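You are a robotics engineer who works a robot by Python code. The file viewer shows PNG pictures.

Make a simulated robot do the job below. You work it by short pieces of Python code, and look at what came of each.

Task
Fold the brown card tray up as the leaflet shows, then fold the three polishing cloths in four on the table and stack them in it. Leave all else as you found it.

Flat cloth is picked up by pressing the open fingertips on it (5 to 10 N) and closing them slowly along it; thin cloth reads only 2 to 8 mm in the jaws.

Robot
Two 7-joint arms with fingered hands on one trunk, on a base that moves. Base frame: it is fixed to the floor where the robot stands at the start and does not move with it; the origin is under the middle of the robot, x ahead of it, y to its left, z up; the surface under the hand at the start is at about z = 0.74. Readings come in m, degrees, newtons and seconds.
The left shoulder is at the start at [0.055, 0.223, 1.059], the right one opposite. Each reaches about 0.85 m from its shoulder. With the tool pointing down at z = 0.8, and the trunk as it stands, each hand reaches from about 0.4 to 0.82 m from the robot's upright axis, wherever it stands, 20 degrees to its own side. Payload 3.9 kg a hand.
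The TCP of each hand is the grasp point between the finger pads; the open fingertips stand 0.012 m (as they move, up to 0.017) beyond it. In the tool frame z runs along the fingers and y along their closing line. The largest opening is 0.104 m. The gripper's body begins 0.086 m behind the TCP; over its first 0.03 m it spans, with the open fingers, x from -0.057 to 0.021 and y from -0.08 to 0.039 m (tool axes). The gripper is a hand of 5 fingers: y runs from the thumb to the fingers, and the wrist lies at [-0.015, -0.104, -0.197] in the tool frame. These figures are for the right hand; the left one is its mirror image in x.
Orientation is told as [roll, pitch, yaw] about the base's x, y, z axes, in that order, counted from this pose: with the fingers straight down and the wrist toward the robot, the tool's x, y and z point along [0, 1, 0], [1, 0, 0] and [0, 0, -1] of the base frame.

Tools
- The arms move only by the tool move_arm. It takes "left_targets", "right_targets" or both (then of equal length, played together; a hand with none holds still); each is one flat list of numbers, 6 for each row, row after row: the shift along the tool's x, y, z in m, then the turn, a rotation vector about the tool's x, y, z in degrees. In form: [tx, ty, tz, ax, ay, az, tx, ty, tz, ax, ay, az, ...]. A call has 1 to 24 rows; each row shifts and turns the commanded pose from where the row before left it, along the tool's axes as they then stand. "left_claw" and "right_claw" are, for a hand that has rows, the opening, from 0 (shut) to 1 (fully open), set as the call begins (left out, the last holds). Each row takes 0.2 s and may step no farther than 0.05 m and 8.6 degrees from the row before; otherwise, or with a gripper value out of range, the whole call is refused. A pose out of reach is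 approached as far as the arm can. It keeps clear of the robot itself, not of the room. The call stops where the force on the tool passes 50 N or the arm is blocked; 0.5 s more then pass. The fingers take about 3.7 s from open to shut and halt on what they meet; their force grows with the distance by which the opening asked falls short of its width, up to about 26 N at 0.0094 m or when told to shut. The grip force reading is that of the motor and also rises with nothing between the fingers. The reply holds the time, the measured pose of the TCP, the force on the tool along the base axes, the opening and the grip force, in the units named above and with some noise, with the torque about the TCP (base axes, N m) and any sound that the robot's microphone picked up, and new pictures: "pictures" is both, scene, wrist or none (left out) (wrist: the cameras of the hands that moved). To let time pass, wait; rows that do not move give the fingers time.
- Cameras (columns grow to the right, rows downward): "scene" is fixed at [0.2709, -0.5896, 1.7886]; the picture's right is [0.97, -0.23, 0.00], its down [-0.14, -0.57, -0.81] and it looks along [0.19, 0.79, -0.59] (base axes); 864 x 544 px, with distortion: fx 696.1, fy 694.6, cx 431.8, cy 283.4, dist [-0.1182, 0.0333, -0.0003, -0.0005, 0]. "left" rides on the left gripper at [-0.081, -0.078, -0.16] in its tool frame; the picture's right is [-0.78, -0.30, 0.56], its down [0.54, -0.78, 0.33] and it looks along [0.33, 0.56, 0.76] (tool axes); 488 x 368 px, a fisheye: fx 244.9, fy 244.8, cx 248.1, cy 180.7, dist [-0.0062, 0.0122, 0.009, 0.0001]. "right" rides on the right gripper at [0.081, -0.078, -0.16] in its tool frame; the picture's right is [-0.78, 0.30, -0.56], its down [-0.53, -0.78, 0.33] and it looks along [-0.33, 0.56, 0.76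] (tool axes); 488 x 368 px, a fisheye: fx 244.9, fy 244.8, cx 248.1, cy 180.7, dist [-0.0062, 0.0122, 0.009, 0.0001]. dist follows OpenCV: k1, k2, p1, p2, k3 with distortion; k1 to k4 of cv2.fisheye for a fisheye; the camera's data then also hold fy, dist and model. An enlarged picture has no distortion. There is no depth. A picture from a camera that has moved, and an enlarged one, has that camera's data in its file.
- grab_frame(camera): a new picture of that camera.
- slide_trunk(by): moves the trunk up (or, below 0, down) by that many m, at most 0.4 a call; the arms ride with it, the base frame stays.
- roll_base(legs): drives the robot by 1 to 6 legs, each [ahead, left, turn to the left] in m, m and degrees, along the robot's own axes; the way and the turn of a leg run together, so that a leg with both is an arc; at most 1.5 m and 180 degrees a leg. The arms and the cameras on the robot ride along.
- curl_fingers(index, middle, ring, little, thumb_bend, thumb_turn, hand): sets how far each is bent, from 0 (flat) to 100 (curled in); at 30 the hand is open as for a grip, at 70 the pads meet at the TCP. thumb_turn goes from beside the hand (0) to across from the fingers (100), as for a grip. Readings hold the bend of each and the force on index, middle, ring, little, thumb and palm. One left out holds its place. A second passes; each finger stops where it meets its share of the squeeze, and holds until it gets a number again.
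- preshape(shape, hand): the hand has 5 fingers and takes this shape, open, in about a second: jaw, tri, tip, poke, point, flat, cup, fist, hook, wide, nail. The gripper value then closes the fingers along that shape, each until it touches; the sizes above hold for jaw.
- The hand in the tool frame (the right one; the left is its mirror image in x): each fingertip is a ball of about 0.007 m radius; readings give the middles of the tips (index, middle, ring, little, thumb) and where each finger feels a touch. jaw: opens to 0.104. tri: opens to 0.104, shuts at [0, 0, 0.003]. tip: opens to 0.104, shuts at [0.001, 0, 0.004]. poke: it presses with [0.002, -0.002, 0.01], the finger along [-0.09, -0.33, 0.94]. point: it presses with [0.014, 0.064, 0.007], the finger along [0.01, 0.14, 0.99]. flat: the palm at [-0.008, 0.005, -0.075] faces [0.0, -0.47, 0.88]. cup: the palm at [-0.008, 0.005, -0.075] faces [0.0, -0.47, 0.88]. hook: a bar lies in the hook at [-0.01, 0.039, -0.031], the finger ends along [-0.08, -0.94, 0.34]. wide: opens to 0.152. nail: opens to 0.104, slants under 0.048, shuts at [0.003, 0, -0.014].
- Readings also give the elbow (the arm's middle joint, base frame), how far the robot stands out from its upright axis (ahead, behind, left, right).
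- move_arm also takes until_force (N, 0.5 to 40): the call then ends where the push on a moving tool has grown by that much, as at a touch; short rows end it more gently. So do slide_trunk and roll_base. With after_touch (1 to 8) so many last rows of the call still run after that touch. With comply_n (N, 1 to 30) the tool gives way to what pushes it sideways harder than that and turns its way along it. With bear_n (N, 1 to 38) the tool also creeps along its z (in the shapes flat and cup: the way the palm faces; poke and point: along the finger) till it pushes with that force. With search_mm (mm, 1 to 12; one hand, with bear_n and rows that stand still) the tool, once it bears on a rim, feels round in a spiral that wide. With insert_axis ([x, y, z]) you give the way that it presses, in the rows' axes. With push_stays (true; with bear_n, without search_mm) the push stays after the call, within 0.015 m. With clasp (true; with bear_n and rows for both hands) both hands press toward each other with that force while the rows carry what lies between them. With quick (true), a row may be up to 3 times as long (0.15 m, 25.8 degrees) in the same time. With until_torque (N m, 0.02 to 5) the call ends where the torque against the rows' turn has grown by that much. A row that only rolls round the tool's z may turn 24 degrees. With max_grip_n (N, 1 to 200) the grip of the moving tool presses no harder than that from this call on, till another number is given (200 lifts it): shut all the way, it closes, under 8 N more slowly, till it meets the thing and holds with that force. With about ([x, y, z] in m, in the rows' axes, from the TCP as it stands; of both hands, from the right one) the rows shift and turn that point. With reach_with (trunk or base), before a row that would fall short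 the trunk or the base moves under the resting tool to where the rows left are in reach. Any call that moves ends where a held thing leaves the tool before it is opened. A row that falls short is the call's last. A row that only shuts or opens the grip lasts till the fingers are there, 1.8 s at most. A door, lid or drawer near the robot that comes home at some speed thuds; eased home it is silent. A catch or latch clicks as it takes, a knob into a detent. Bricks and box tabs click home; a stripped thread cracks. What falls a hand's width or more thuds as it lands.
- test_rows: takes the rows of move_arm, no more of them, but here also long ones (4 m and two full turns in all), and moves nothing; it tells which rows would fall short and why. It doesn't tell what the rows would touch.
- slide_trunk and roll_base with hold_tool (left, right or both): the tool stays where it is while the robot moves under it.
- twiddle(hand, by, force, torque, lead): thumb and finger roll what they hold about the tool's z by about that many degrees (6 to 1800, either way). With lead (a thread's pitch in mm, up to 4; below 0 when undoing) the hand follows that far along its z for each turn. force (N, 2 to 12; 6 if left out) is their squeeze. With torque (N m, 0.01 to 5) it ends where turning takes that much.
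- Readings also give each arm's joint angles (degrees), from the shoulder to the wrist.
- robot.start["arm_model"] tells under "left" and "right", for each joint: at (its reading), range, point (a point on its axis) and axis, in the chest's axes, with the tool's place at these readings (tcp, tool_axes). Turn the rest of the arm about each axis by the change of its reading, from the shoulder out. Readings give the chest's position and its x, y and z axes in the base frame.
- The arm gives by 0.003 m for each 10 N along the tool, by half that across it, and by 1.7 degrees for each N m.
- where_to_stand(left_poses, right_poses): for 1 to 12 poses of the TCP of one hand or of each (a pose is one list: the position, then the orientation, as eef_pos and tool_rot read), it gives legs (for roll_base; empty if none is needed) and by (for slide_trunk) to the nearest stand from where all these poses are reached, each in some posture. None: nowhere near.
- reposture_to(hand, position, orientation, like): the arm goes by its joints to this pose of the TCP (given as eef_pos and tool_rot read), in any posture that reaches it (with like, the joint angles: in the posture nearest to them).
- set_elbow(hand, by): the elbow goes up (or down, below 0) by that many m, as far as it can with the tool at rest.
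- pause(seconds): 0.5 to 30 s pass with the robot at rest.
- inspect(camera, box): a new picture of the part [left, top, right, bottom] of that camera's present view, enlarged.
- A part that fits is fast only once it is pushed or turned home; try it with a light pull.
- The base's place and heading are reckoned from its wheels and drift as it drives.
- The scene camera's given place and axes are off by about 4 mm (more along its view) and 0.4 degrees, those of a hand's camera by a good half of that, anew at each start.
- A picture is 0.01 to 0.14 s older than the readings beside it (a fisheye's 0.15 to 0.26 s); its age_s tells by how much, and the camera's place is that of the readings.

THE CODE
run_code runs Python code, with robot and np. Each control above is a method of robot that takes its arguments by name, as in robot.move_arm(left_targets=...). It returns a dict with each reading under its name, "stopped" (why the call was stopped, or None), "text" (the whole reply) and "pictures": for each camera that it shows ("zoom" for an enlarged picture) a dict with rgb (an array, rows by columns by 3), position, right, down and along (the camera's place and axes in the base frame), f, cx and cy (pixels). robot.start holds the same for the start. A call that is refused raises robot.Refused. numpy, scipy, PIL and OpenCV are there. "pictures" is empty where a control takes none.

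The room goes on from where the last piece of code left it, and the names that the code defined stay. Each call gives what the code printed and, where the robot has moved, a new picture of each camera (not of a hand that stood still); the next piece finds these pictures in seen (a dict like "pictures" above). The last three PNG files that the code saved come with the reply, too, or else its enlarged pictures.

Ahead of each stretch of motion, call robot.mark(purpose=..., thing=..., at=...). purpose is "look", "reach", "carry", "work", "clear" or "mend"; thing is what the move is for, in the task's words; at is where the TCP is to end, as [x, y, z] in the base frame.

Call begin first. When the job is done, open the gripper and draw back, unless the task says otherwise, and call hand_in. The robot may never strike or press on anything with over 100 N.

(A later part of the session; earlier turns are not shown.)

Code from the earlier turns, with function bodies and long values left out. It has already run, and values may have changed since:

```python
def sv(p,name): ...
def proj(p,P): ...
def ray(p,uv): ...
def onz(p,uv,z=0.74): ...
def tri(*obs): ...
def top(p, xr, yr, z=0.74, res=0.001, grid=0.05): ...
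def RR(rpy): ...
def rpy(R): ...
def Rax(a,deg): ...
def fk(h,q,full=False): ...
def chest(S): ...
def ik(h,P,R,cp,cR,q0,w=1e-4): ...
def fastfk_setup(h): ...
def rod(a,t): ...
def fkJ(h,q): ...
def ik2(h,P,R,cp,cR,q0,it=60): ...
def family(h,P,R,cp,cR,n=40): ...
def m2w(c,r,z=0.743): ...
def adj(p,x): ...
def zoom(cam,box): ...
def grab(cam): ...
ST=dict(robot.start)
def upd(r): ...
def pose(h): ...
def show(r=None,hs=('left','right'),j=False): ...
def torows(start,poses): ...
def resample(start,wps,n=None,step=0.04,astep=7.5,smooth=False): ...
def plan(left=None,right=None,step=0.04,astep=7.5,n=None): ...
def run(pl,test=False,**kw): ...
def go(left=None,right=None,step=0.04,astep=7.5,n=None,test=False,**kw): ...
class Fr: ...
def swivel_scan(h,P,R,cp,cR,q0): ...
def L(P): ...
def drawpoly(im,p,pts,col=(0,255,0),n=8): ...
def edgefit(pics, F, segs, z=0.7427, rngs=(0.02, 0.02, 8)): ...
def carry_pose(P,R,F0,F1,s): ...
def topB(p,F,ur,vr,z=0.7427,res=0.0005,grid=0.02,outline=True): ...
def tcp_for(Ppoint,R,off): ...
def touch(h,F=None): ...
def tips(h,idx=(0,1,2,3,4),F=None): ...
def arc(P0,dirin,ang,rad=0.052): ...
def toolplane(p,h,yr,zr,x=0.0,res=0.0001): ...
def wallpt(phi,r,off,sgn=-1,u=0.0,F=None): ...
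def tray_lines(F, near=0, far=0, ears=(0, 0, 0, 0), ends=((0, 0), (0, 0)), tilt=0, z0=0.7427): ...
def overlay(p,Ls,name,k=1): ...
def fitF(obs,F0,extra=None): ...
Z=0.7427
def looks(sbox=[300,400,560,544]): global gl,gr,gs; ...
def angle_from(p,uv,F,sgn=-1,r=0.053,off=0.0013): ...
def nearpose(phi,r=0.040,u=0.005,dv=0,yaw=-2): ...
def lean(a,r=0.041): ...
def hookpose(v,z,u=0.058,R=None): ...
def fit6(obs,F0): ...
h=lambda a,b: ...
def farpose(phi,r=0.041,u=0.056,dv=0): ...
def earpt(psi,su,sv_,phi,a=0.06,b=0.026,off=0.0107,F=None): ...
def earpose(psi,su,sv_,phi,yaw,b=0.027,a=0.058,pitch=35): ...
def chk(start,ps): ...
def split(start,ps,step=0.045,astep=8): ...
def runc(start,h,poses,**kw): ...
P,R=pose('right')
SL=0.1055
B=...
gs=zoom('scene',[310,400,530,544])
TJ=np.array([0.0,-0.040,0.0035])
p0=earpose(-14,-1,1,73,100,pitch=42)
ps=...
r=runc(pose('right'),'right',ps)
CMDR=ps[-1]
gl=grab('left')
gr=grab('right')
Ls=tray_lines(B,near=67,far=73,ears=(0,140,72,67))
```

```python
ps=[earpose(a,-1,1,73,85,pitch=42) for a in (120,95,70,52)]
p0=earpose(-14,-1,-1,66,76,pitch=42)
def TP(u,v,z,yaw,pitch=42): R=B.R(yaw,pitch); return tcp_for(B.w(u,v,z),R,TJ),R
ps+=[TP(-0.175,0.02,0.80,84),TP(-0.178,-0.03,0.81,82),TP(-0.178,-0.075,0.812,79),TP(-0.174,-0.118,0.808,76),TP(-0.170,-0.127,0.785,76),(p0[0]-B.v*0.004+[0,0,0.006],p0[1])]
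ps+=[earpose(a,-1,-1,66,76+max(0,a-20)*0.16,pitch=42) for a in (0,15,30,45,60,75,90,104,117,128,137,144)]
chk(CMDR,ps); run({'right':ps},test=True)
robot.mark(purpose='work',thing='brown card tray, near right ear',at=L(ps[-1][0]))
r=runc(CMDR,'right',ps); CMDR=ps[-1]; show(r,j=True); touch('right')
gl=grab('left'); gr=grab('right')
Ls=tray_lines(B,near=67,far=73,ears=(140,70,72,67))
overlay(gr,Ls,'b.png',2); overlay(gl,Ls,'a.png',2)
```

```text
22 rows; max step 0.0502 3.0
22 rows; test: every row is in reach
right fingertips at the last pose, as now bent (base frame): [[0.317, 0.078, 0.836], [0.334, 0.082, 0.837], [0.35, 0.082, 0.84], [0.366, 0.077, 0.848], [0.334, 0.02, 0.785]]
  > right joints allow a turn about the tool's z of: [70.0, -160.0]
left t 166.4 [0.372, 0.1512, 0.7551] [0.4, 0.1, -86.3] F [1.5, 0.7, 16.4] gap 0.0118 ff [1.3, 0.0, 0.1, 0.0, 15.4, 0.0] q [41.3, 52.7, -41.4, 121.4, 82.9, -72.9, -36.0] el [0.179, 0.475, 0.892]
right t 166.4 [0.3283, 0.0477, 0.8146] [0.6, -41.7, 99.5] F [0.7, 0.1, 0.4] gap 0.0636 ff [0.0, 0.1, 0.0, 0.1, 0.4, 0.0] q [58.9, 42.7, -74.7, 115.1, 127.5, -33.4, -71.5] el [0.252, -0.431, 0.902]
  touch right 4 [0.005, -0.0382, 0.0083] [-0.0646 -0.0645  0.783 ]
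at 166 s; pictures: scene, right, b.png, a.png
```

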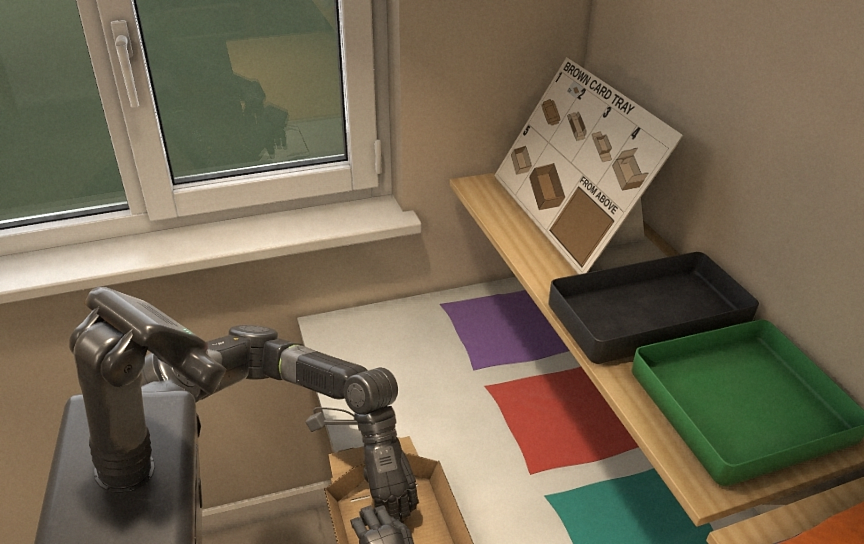

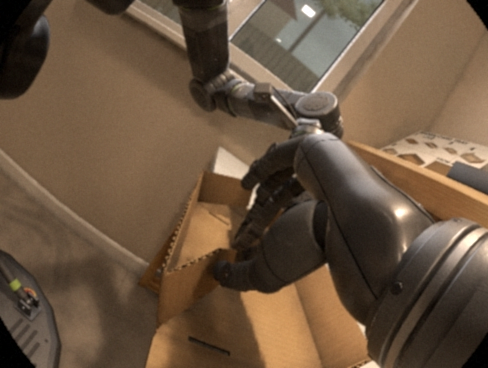

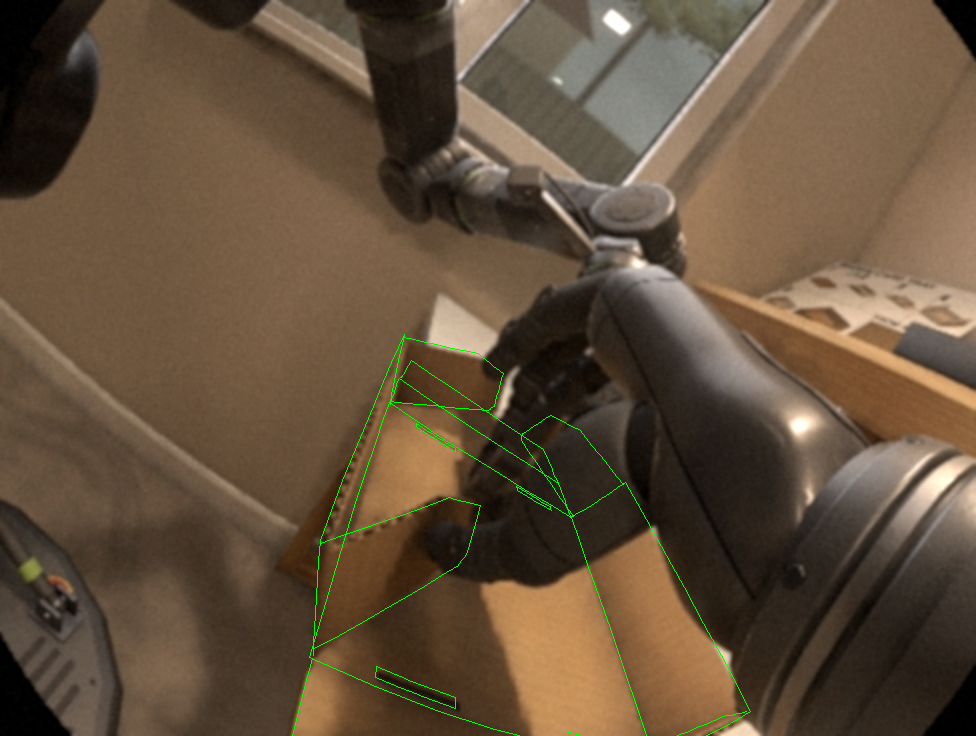

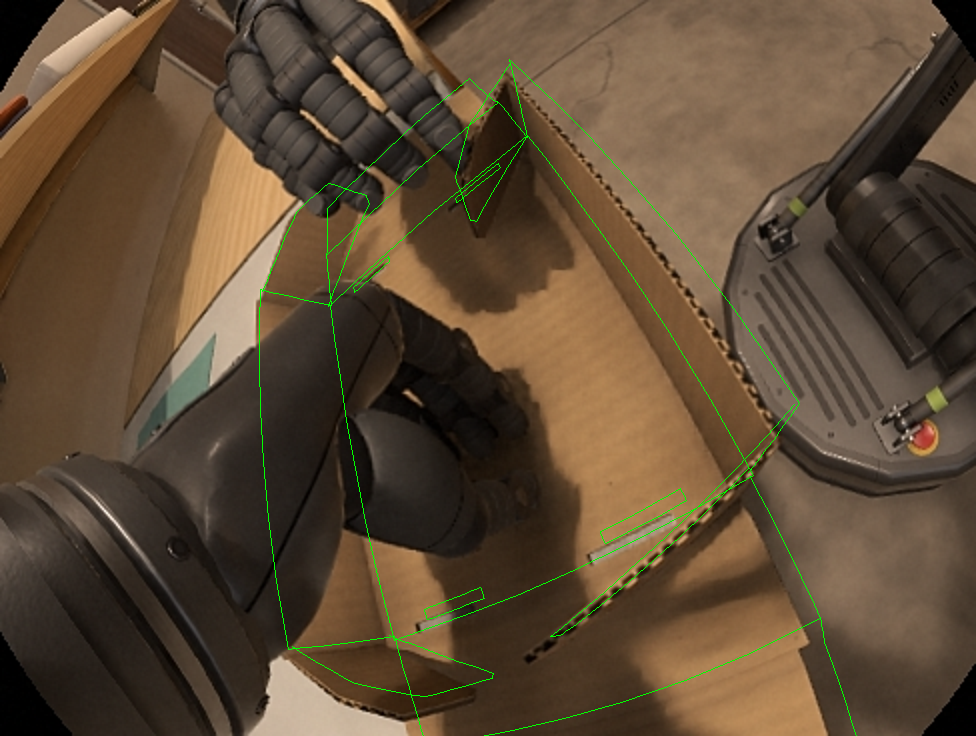

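```python
P,R=pose('left'); Rl=R@Rax([1,0,0],6); IX=np.array([-0.008,0.0136,0.0118])
pl_=(P+R@IX-Rl@IX,Rl)
r=run({'left':[((P+pl_[0])/2,R@Rax([1,0,0],3)),pl_,pl_,pl_]},bear_n=19,push_stays=True,insert_axis=L(R.T@np.array([0,0,-1.]))); show(r,['left']); touch('left')
ps=[earpose(a,-1,-1,66,92,pitch=42) for a in (122,98,74,55)]
ps+=[TP(-0.20,-0.075,0.785,80),TP(-0.232,-0.092,0.775,74),TP(-0.243,-0.098,0.755,72)]
chk(CMDR,ps); run({'right':ps},test=True)
robot.mark(purpose='reach',thing='brown card tray, right end wall',at=L(TP(-0.213,-0.078,0.722,72)[0]))
r=runc(CMDR,'right',ps); CMDR=ps[-1]; show(r,j=True)
gr=zoom('right',[60,60,330,368]); Ls=tray_lines(B,near=67,far=73,ears=(70,70,72,67))
Ls.append([np.array([0.3275-0.069*y,y,0.74]) for y in (-0.2,0.1)])
overlay(gr,Ls,'b.png',2)
```

```text
> left joints allow a turn about the tool's z of: [140.0, -90.0]
left t 167.8 [0.3717, 0.1468, 0.755] [0.1, 5.3, -86.4] F [1.3, -2.7, 18.6] gap 0.0138 ff [17.2, 1.6, 0.0, 0.0, 0.0, 0.0]
  touch left 0 [-0.0101, 0.0124, 0.0106] [ 0.0433 -0.0214  0.7433]
  touch left 1 [0.0064, 0.0102, 0.0108] [ 0.0454 -0.0049  0.7433]
7 rows; max step 0.0503 12.0
7 rows; test: every row is in reach
right fingertips at the last pose, as now bent (base frame): [[0.315, -0.097, 0.807], [0.332, -0.1, 0.808], [0.347, -0.107, 0.811], [0.358, -0.12, 0.816], [0.307, -0.156, 0.755]]
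  > right joints allow a turn about the tool's z of: [50.0, -180.0]
left t 170.7 [0.3715, 0.1475, 0.7557] [0.3, 5.4, -86.4] F [1.8, 1.2, 18.9] gap 0.0129 ff [16.5, 2.2, 0.0, 0.1, 0.1, 0.0] q [45.3, 49.9, -44.4, 122.1, 78.7, -78.3, -31.0] el [0.198, 0.465, 0.889]
right t 170.7 [0.3129, -0.1293, 0.7857] [0.0, -41.9, 76.2] F [0.2, 0.5, 0.5] gap 0.0642 ff [0.0, 0.0, 0.0, 0.0, 0.0, 0.0] q [16.8, 76.5, -44.7, 126.9, 158.3, -27.2, -109.7] el [0.081, -0.538, 0.972]
at 171 s; pictures: scene, right, left, b.png
```

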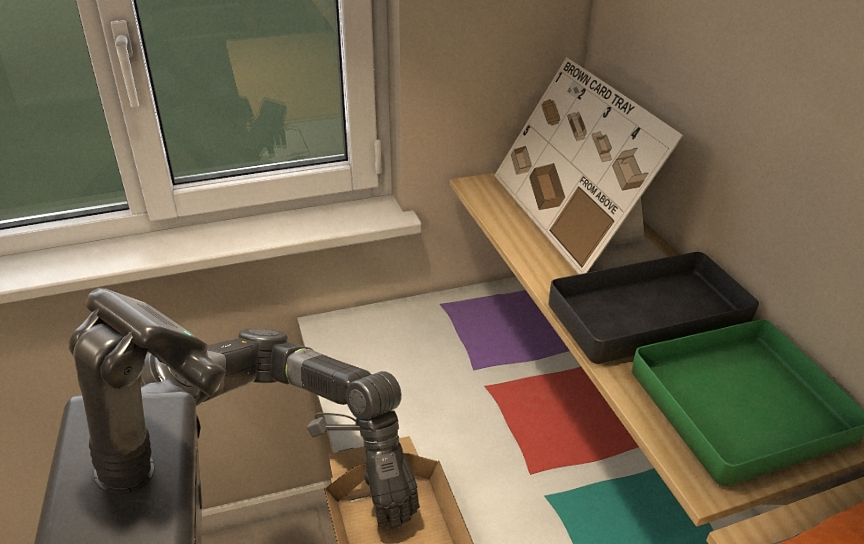

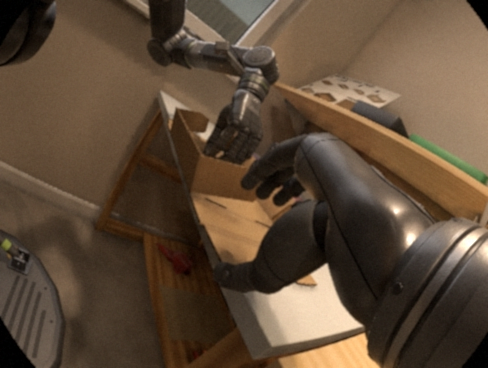

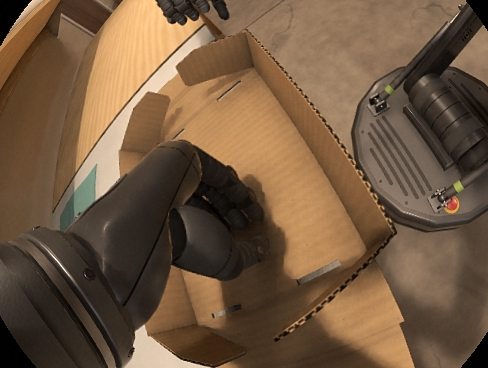

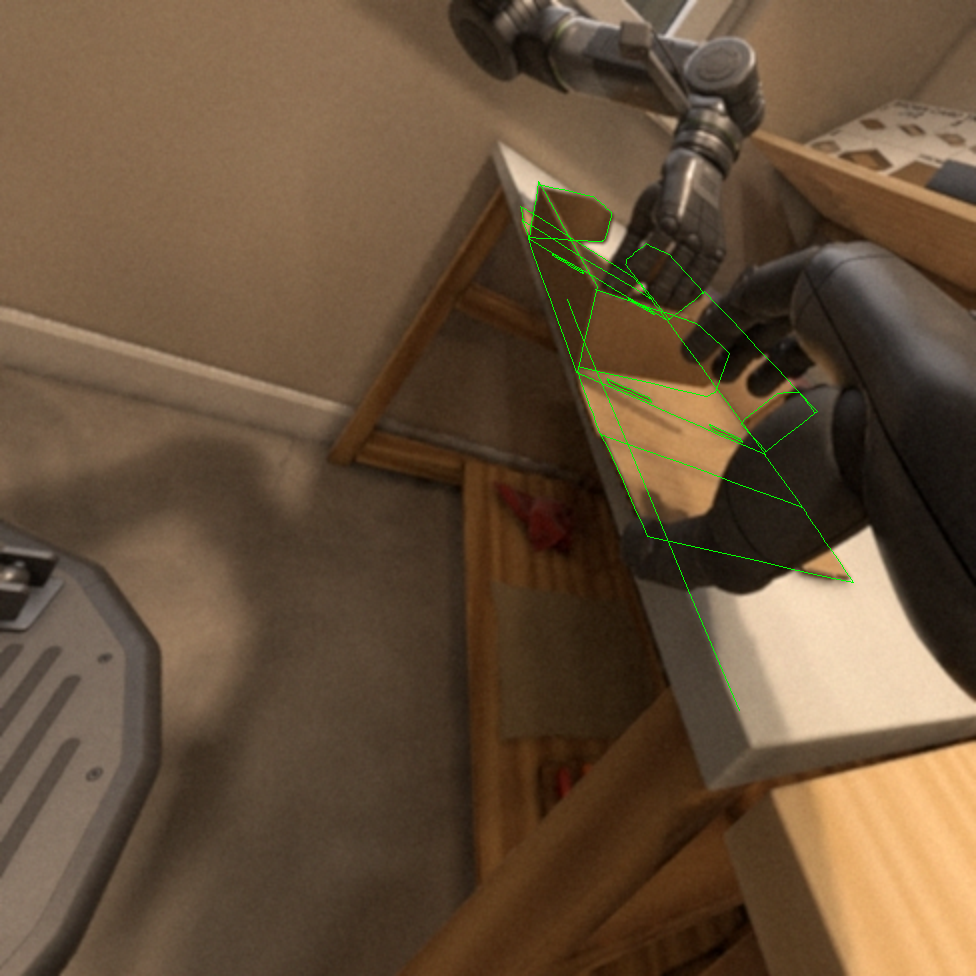

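```python
UA=0.1115
def endpt(su,A,r,off,v): 
    c,s=np.cos(np.radians(A)),np.sin(np.radians(A)); return B.w(su*(UA+r*c+off*s),v,Z+r*s-off*c)
def TE(su,A,v,yaw,pitch=42,r=0.099): R=B.R(yaw,pitch); return tcp_for(endpt(su,A,r,0.0107,v),R,TJ),R
ps=[TP(-0.243,-0.098,0.736,72),TP(-0.238,-0.094,0.723,72),TP(-0.225,-0.084,0.721,72),TP(-0.213,-0.078,0.722,72)]
ps+=[TE(-1,A,v,y) for A,v,y in [(0,-0.078,72),(5,-0.078,72),(10,-0.077,73),(16,-0.070,75),(23,-0.060,78),(30,-0.050,81),(37,-0.040,84)]]
chk(CMDR,ps); run({'right':ps},test=True)
robot.mark(purpose='work',thing='brown card tray, right end wall',at=L(ps[-1][0]))
r=runc(CMDR,'right',ps); CMDR=ps[-1]; show(r,j=True); touch('right'); touch('left')
def both(Ls,lbox=[130,0,400,260],rbox=[40,60,330,368]):
    global gl,gr
    gl=zoom('left',lbox); gr=zoom('right',rbox); overlay(gr,Ls,'b.png',2); overlay(gl,Ls,'a.png',2)
both(tray_lines(B,near=67,far=73,ears=(70,70,72,67),ends=((32,8),(0,0))))
```

```text
11 rows; max step 0.019 3.0
11 rows; test: every row is in reach
right fingertips at the last pose, as now bent (base frame): [[0.357, -0.047, 0.846], [0.374, -0.047, 0.846], [0.39, -0.05, 0.849], [0.404, -0.061, 0.855], [0.361, -0.107, 0.794]]
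  > right joints allow a turn about the tool's z of: [30.0, -160.0]
left t 173.5 [0.3721, 0.1482, 0.756] [0.2, 5.4, -86.4] F [2.2, 2.2, 20.0] gap 0.013 ff [20.1, 0.0, 0.1, 0.1, 0.0, 0.1] q [45.3, 49.9, -44.4, 122.0, 78.8, -78.3, -31.0] el [0.197, 0.465, 0.89]
right t 173.5 [0.3623, -0.0788, 0.8239] [0.3, -42.0, 88.2] F [-0.5, -0.8, -1.3] gap 0.0645 ff [0.1, 0.0, 0.0, 0.0, 1.8, 0.0] q [38.7, 59.8, -48.6, 117.7, 134.1, -42.2, -77.8] el [0.154, -0.499, 0.913]
  touch right 4 [0.0012, -0.0348, 0.0019] [-0.1941 -0.0404  0.7992]
  touch left 0 [-0.0095, 0.0143, 0.0124] [ 0.043  -0.0203  0.7423]
at 173 s; pictures: scene, right, b.png, a.png
```

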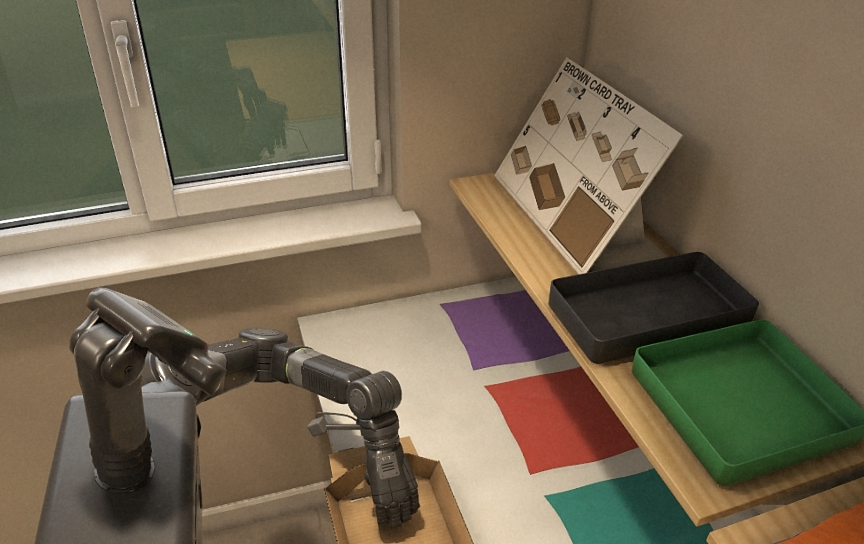

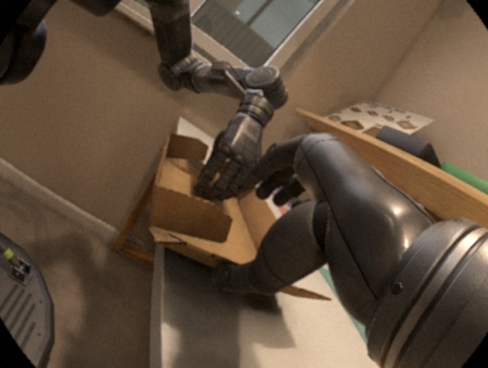

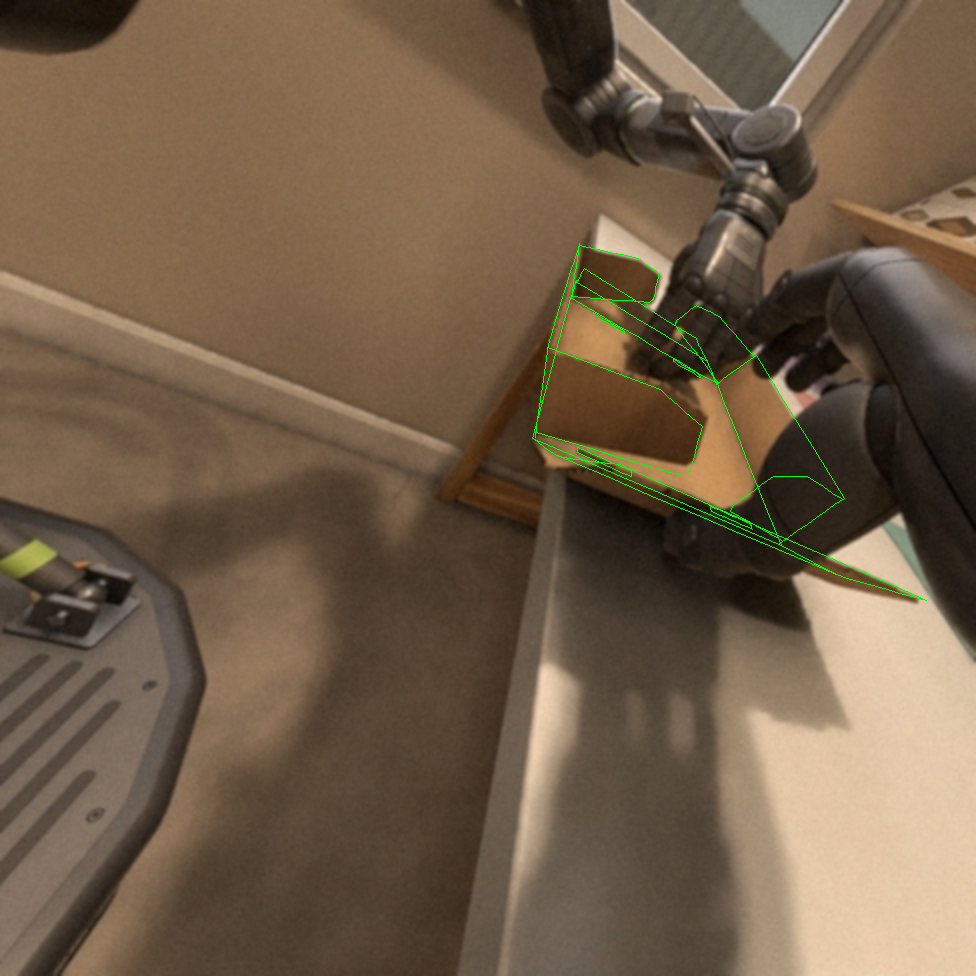

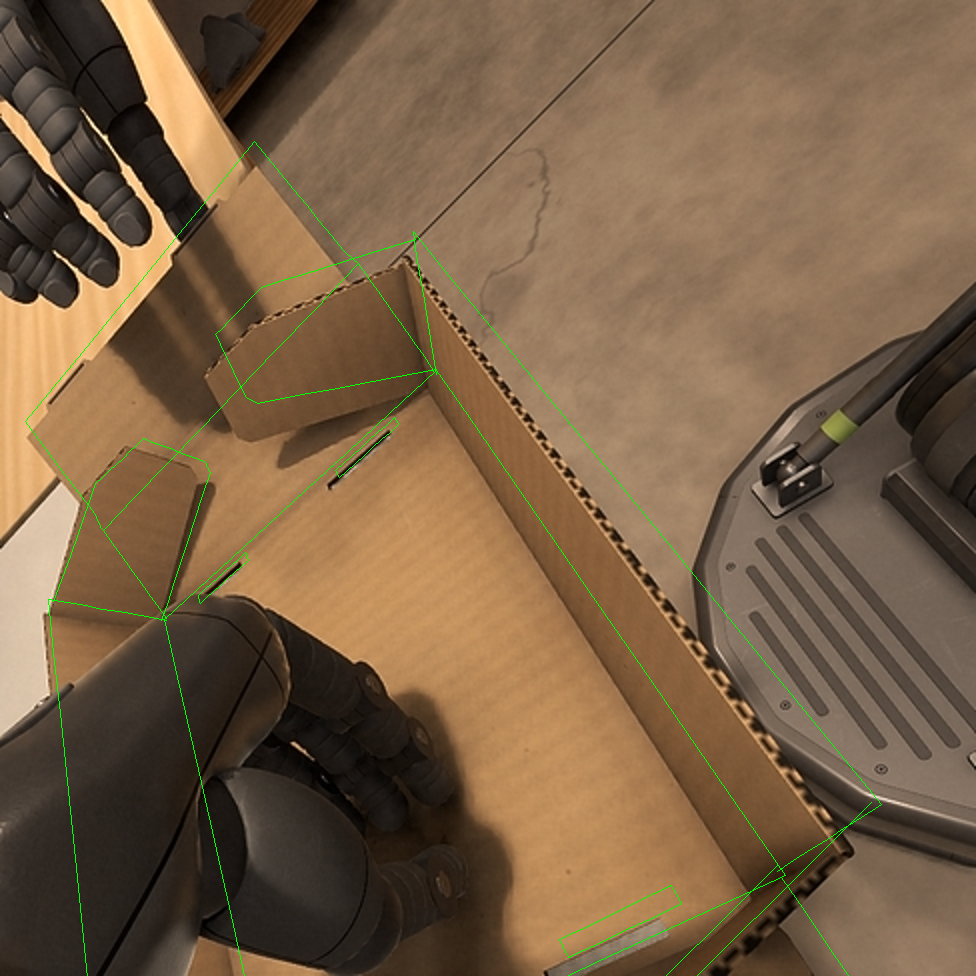

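```python
ps=[TE(-1,A,v,y) for A,v,y in [(45,-0.033,86),(54,-0.027,88),(63,-0.022,90),(72,-0.02,90),(81,-0.02,90),(90,-0.02,90),(98,-0.02,90)]]
r=runc(CMDR,'right',ps); CMDR=ps[-1]; show(r); touch('right')
ps=[TE(-1,A,-0.02,90,r=rr) for A,rr in [(105,0.098),(112,0.097),(118,0.095)]]
r=runc(CMDR,'right',ps); CMDR=ps[-1]; show(r); touch('right')
both(tray_lines(B,near=67,far=73,ears=(95,95,72,67),ends=((100,35),(0,0))))
sv(zoom('scene',[330,440,480,544]),'c.png')
```

```text
> right joints allow a turn about the tool's z of: [20.0, -160.0]
left t 175.4 [0.3717, 0.1488, 0.756] [0.0, 5.5, -86.5] F [0.1, 3.0, 20.5] gap 0.0137 ff [20.7, 0.0, 0.0, 0.0, 0.0, 0.0]
right t 175.4 [0.373, 0.012, 0.8721] [0.3, -41.9, 94.2] F [0.3, -0.9, 0.4] gap 0.067 ff [0.0, 0.0, 0.0, 0.0, 1.4, 0.1]
  touch right 4 [-0.0015, -0.0348, 0.009] [-0.0999 -0.0181  0.8422]
  > right joints allow a turn about the tool's z of: [20.0, -160.0]
left t 176.6 [0.3718, 0.1486, 0.756] [0.0, 5.5, -86.5] F [0.2, 2.5, 19.1] gap 0.0135 ff [19.3, 0.1, 0.0, 0.1, 0.1, 0.0]
right t 176.6 [0.3714, 0.0424, 0.8626] [0.1, -41.7, 94.2] F [1.8, -2.8, 2.1] gap 0.0646 ff [0.1, 0.1, 0.0, 0.1, 3.7, 0.0]
  touch right 4 [0.0036, -0.0467, 0.0114] [-0.0768 -0.0225  0.823 ]
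at 177 s; pictures: scene, right, b.png, a.png, c.png
```

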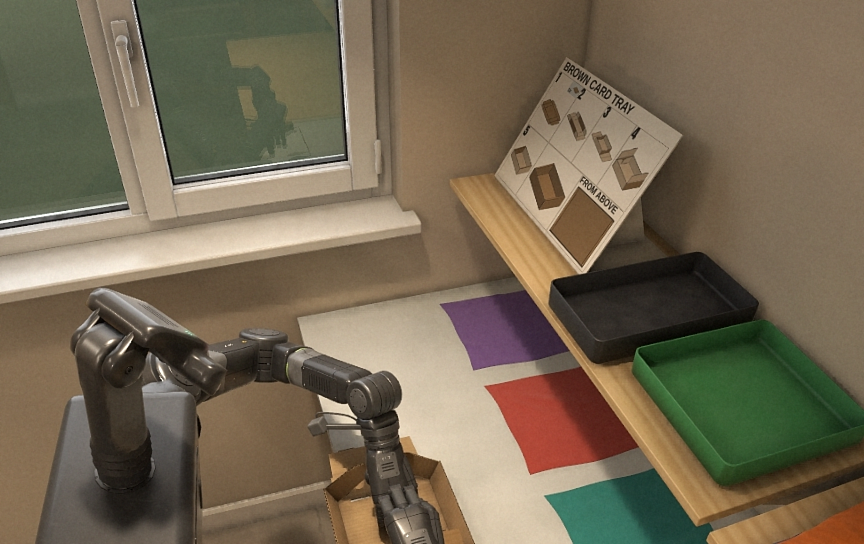

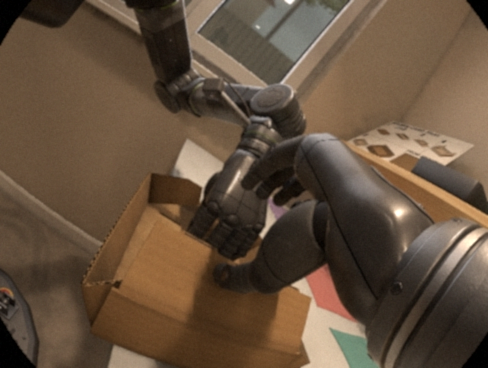

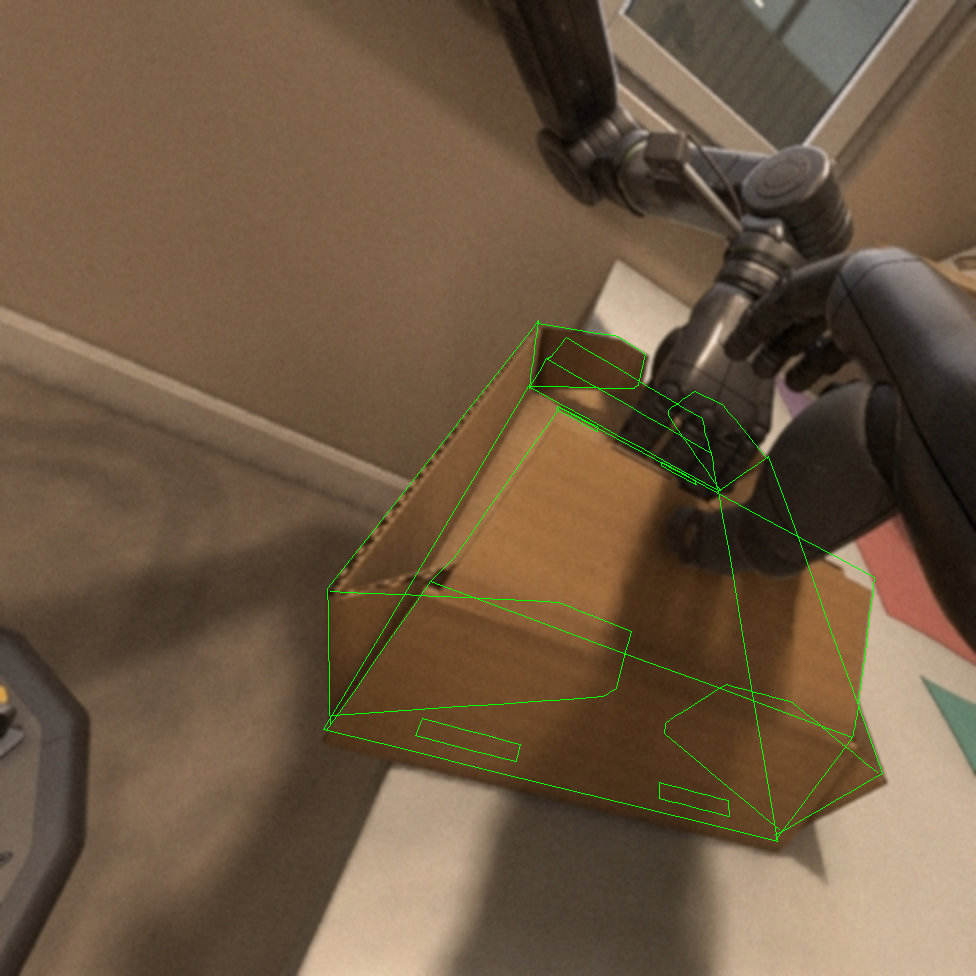

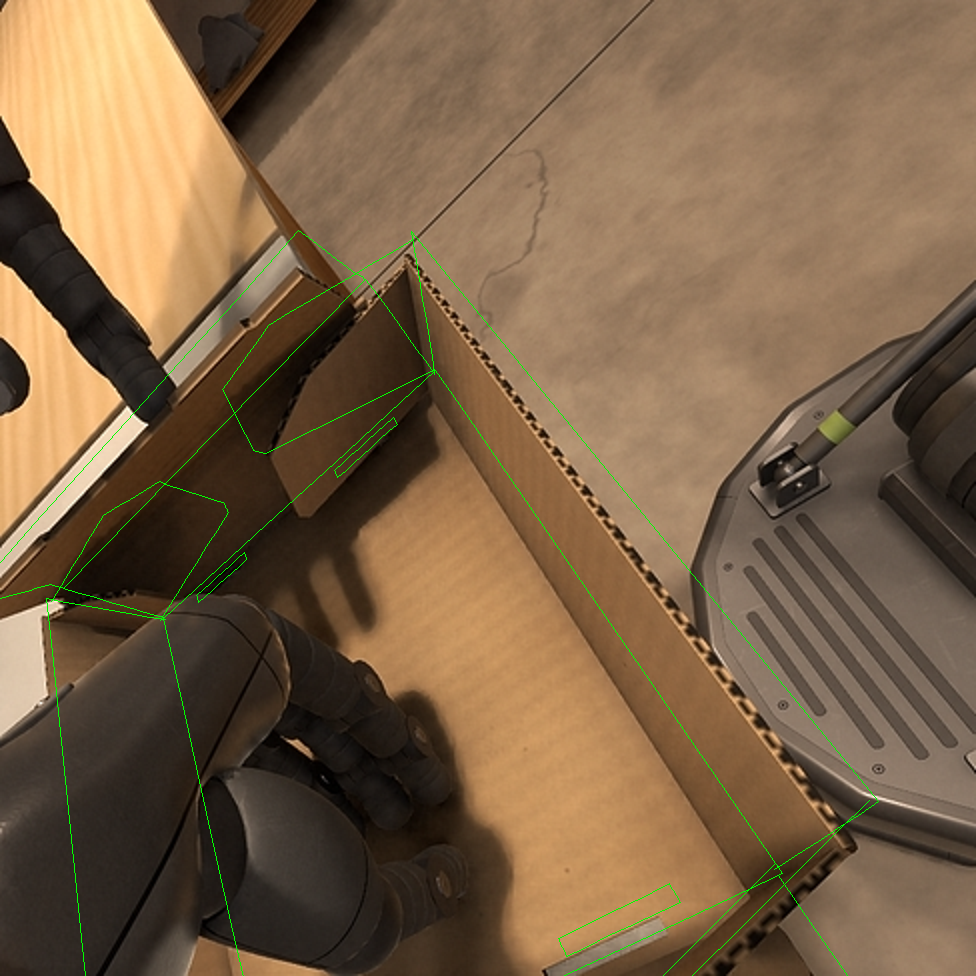

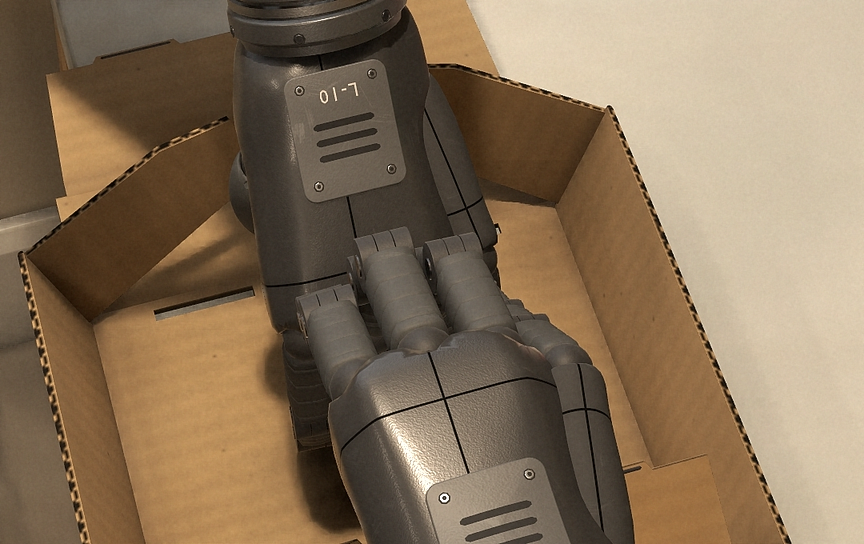

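```python
ps=[TE(-1,A,-0.02,90) for A in (108,95,82,69,57,46)]
ps+=[TP(-0.215,-0.018,0.822,90,40),TP(-0.255,-0.015,0.828,90,35),TP(-0.29,-0.012,0.82,90,30)]
chk(CMDR,ps); run({'right':ps},test=True)
robot.mark(purpose='reach',thing='brown card tray, right end wall',at=L(ps[-1][0]))
r=runc(CMDR,'right',ps); CMDR=ps[-1]; show(r,j=True); tips('right')
both(tray_lines(B,near=67,far=73,ears=(72,70,72,67),ends=((42,10),(0,0))))
```

```text
9 rows; max step 0.0379 5.0
9 rows; test: every row is in reach
right fingertips at the last pose, as now bent (base frame): [[0.383, -0.128, 0.857], [0.4, -0.126, 0.858], [0.416, -0.127, 0.861], [0.431, -0.135, 0.868], [0.394, -0.197, 0.818]]
  > right joints allow a turn about the tool's z of: [50.0, -140.0]
left t 179.2 [0.3717, 0.1485, 0.7563] [0.1, 5.5, -86.4] F [0.9, 2.6, 19.0] gap 0.0127 ff [19.0, 0.0, 0.0, 0.1, 0.0, 0.1] q [45.3, 49.9, -44.4, 121.9, 78.9, -78.5, -31.1] el [0.197, 0.465, 0.891]
right t 179.2 [0.3939, -0.164, 0.8437] [0.5, -30.1, 93.8] F [-0.1, 0.2, 0.1] gap 0.0646 ff [0.1, 0.0, 0.0, 0.1, 0.0, 0.1] q [50.9, 64.7, -48.3, 108.1, 133.7, -62.3, -73.4] el [0.167, -0.513, 0.9551]
  tip right 0 [0.0067, 0.039, 0.0049] [-0.2208 -0.0178  0.8591]
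  tip right 1 [-0.0105, 0.0407, 0.0038] [-0.2199 -0.0006  0.8607]
  tip right 2 [-0.0274, 0.0394, 0.0005] [-0.2227  0.0163  0.8628]
  tip right 3 [-0.0413, 0.036, -0.0106] [-0.2312  0.0303  0.8706]
  tip right 4 [0.0009, -0.0397, 0.0036] [-0.2896 -0.0124  0.8207]
at 179 s; pictures: scene, right, b.png, a.png
```

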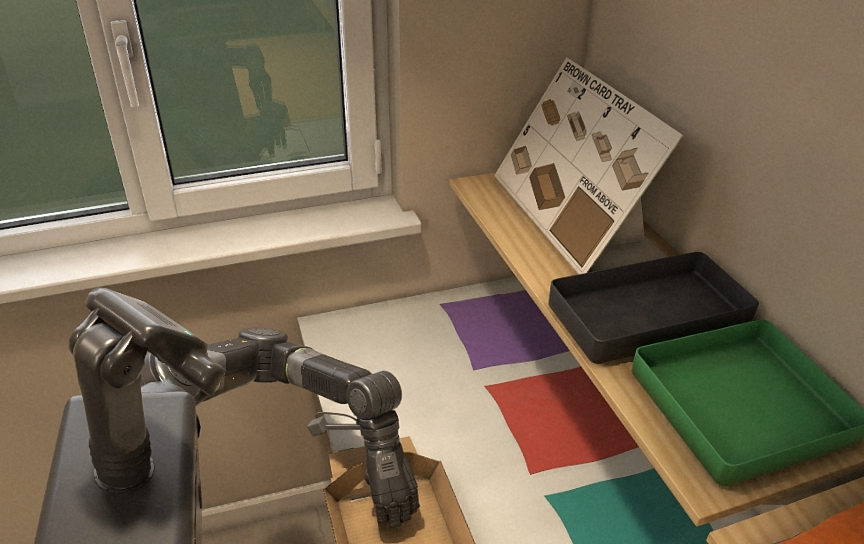

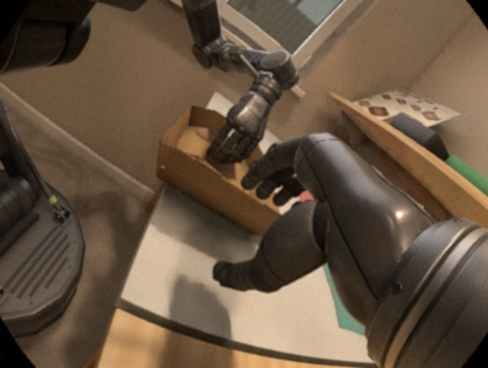

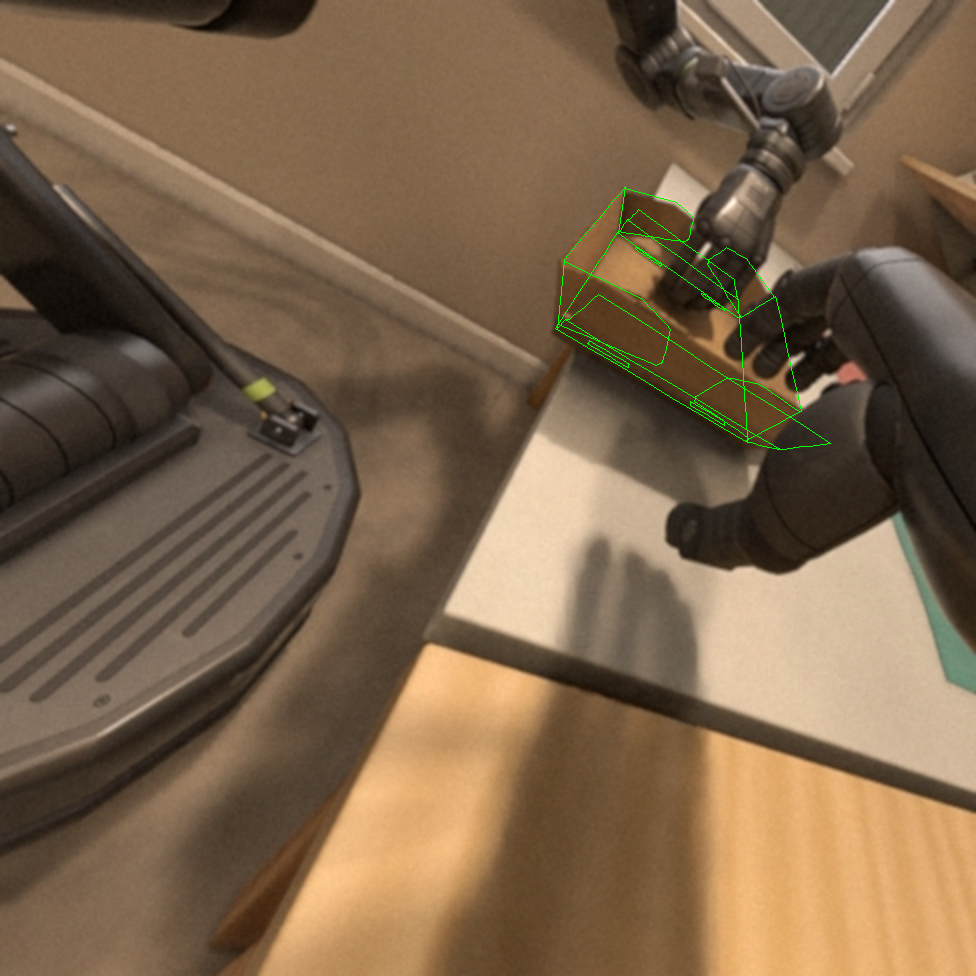

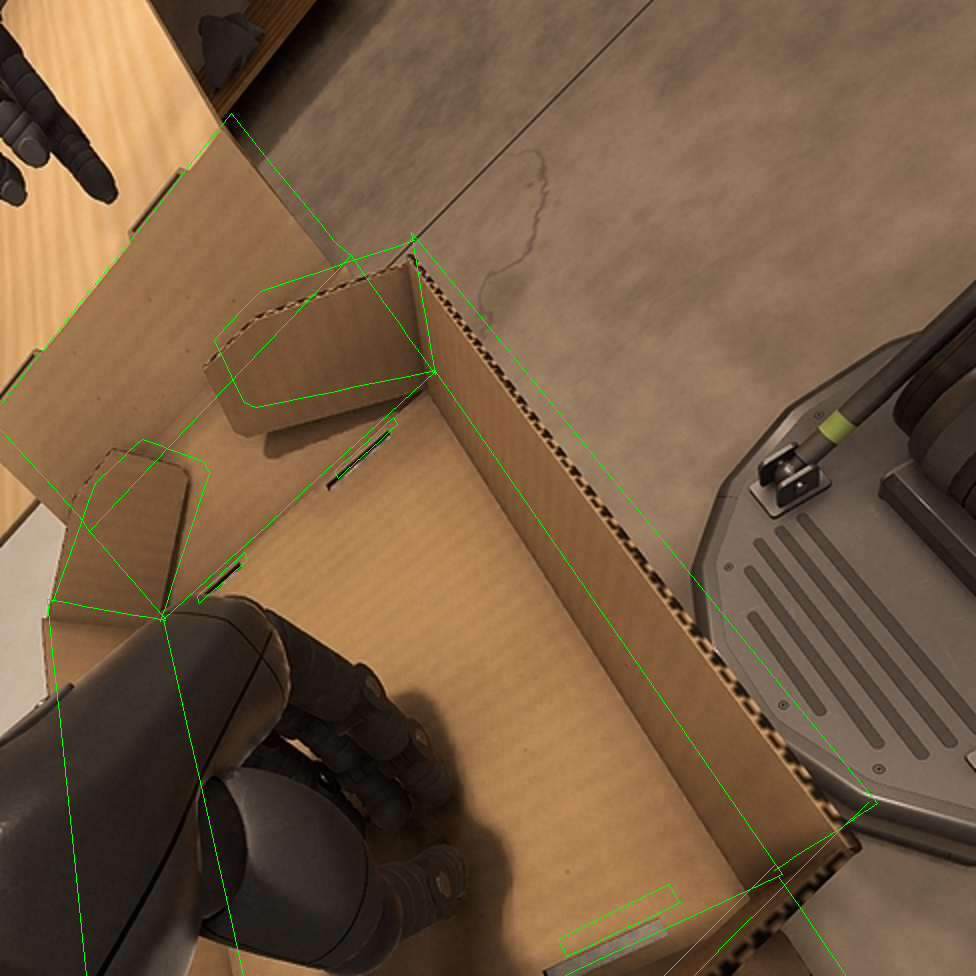

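```python
def FJ(g): return np.array([0,0.0075+g*0.052,0.004])
def fpose(su,s,z,pitch,g,v=-0.008):
    R=B.R(-su*90,pitch); return tcp_for(B.w(su*(UA-s),v,Z+z),R,FJ(g)),R
def farc(al,r=0.099,off=0.0097):
    c,s=np.cos(np.radians(al)),np.sin(np.radians(al)); return (-(r*c+off*s), r*s-off*c)
g=0.5
ps=[fpose(-1,-0.103,0.095,30,g),fpose(-1,-0.100,0.076,30,g),fpose(-1,-0.092,0.068,30,g)]
ps+=[fpose(-1,*farc(a),30,g) for a in (49,58,67,76,85,94,102)]
ps+=[fpose(-1,s,z,p,g) for s,z,p in [(0.023,0.096,30),(0.0335,0.0905,30),(0.044,0.081,29),(0.0485,0.073,27),(0.0495,0.067,24)]]
chk(CMDR,ps); run({'right':ps},test=True)
robot.mark(purpose='work',thing='brown card tray, right end wall',at=L(ps[-1][0]))
r=runc(CMDR,'right',ps,right_claw=g); CMDR=ps[-1]; show(r,j=True); touch('right'); tips('right')
both(tray_lines(B,near=72,far=76,ears=(100,100,72,67),ends=((97,83),(0,0))),rbox=[60,120,330,368])
```

```text
15 rows; max step 0.0223 3.0
15 rows; test: every row is in reach
right fingertips at the last pose, as now bent (base frame): [[0.376, 0.035, 0.811], [0.393, 0.038, 0.812], [0.409, 0.037, 0.815], [0.423, 0.03, 0.824], [0.386, -0.037, 0.78]]
  > right joints allow a turn about the tool's z of: [170.0, -160.0]
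left t 182.7 [0.3716, 0.1484, 0.7559] [0.1, 5.5, -86.4] F [0.9, 2.1, 18.9] gap 0.0137 ff [18.9, 0.1, 0.0, 0.0, 0.0, 0.1] q [45.3, 49.9, -44.4, 122.0, 78.8, -78.4, -31.0] el [0.197, 0.465, 0.89]
right t 182.7 [0.3866, -0.001, 0.8045] [0.2, -24.6, 93.7] F [0.9, -3.9, 7.5] gap 0.0524 ff [0.0, 8.3, 0.0, 0.0, 0.0, 0.0] q [61.8, 43.5, -66.5, 113.0, 103.9, -46.2, -45.6] el [0.259, -0.435, 0.915]
  touch right 1 [-0.0104, 0.0317, 0.0109] [-0.0606  0.0037  0.8078]
  tip right 0 [0.0062, 0.0327, 0.0036] [-0.0626 -0.0129  0.8149]
  tip right 1 [-0.011, 0.0336, 0.0031] [-0.0621  0.0043  0.8156]
  tip right 2 [-0.0272, 0.0335, 0.0001] [-0.0636  0.0205  0.8183]
  tip right 3 [-0.0425, 0.0367, -0.0122] [-0.0659  0.0358  0.8307]
  tip right 4 [-0.0002, -0.0337, 0.003] [-0.1233 -0.0069  0.7877]
at 183 s; pictures: scene, right, b.png, a.png
```

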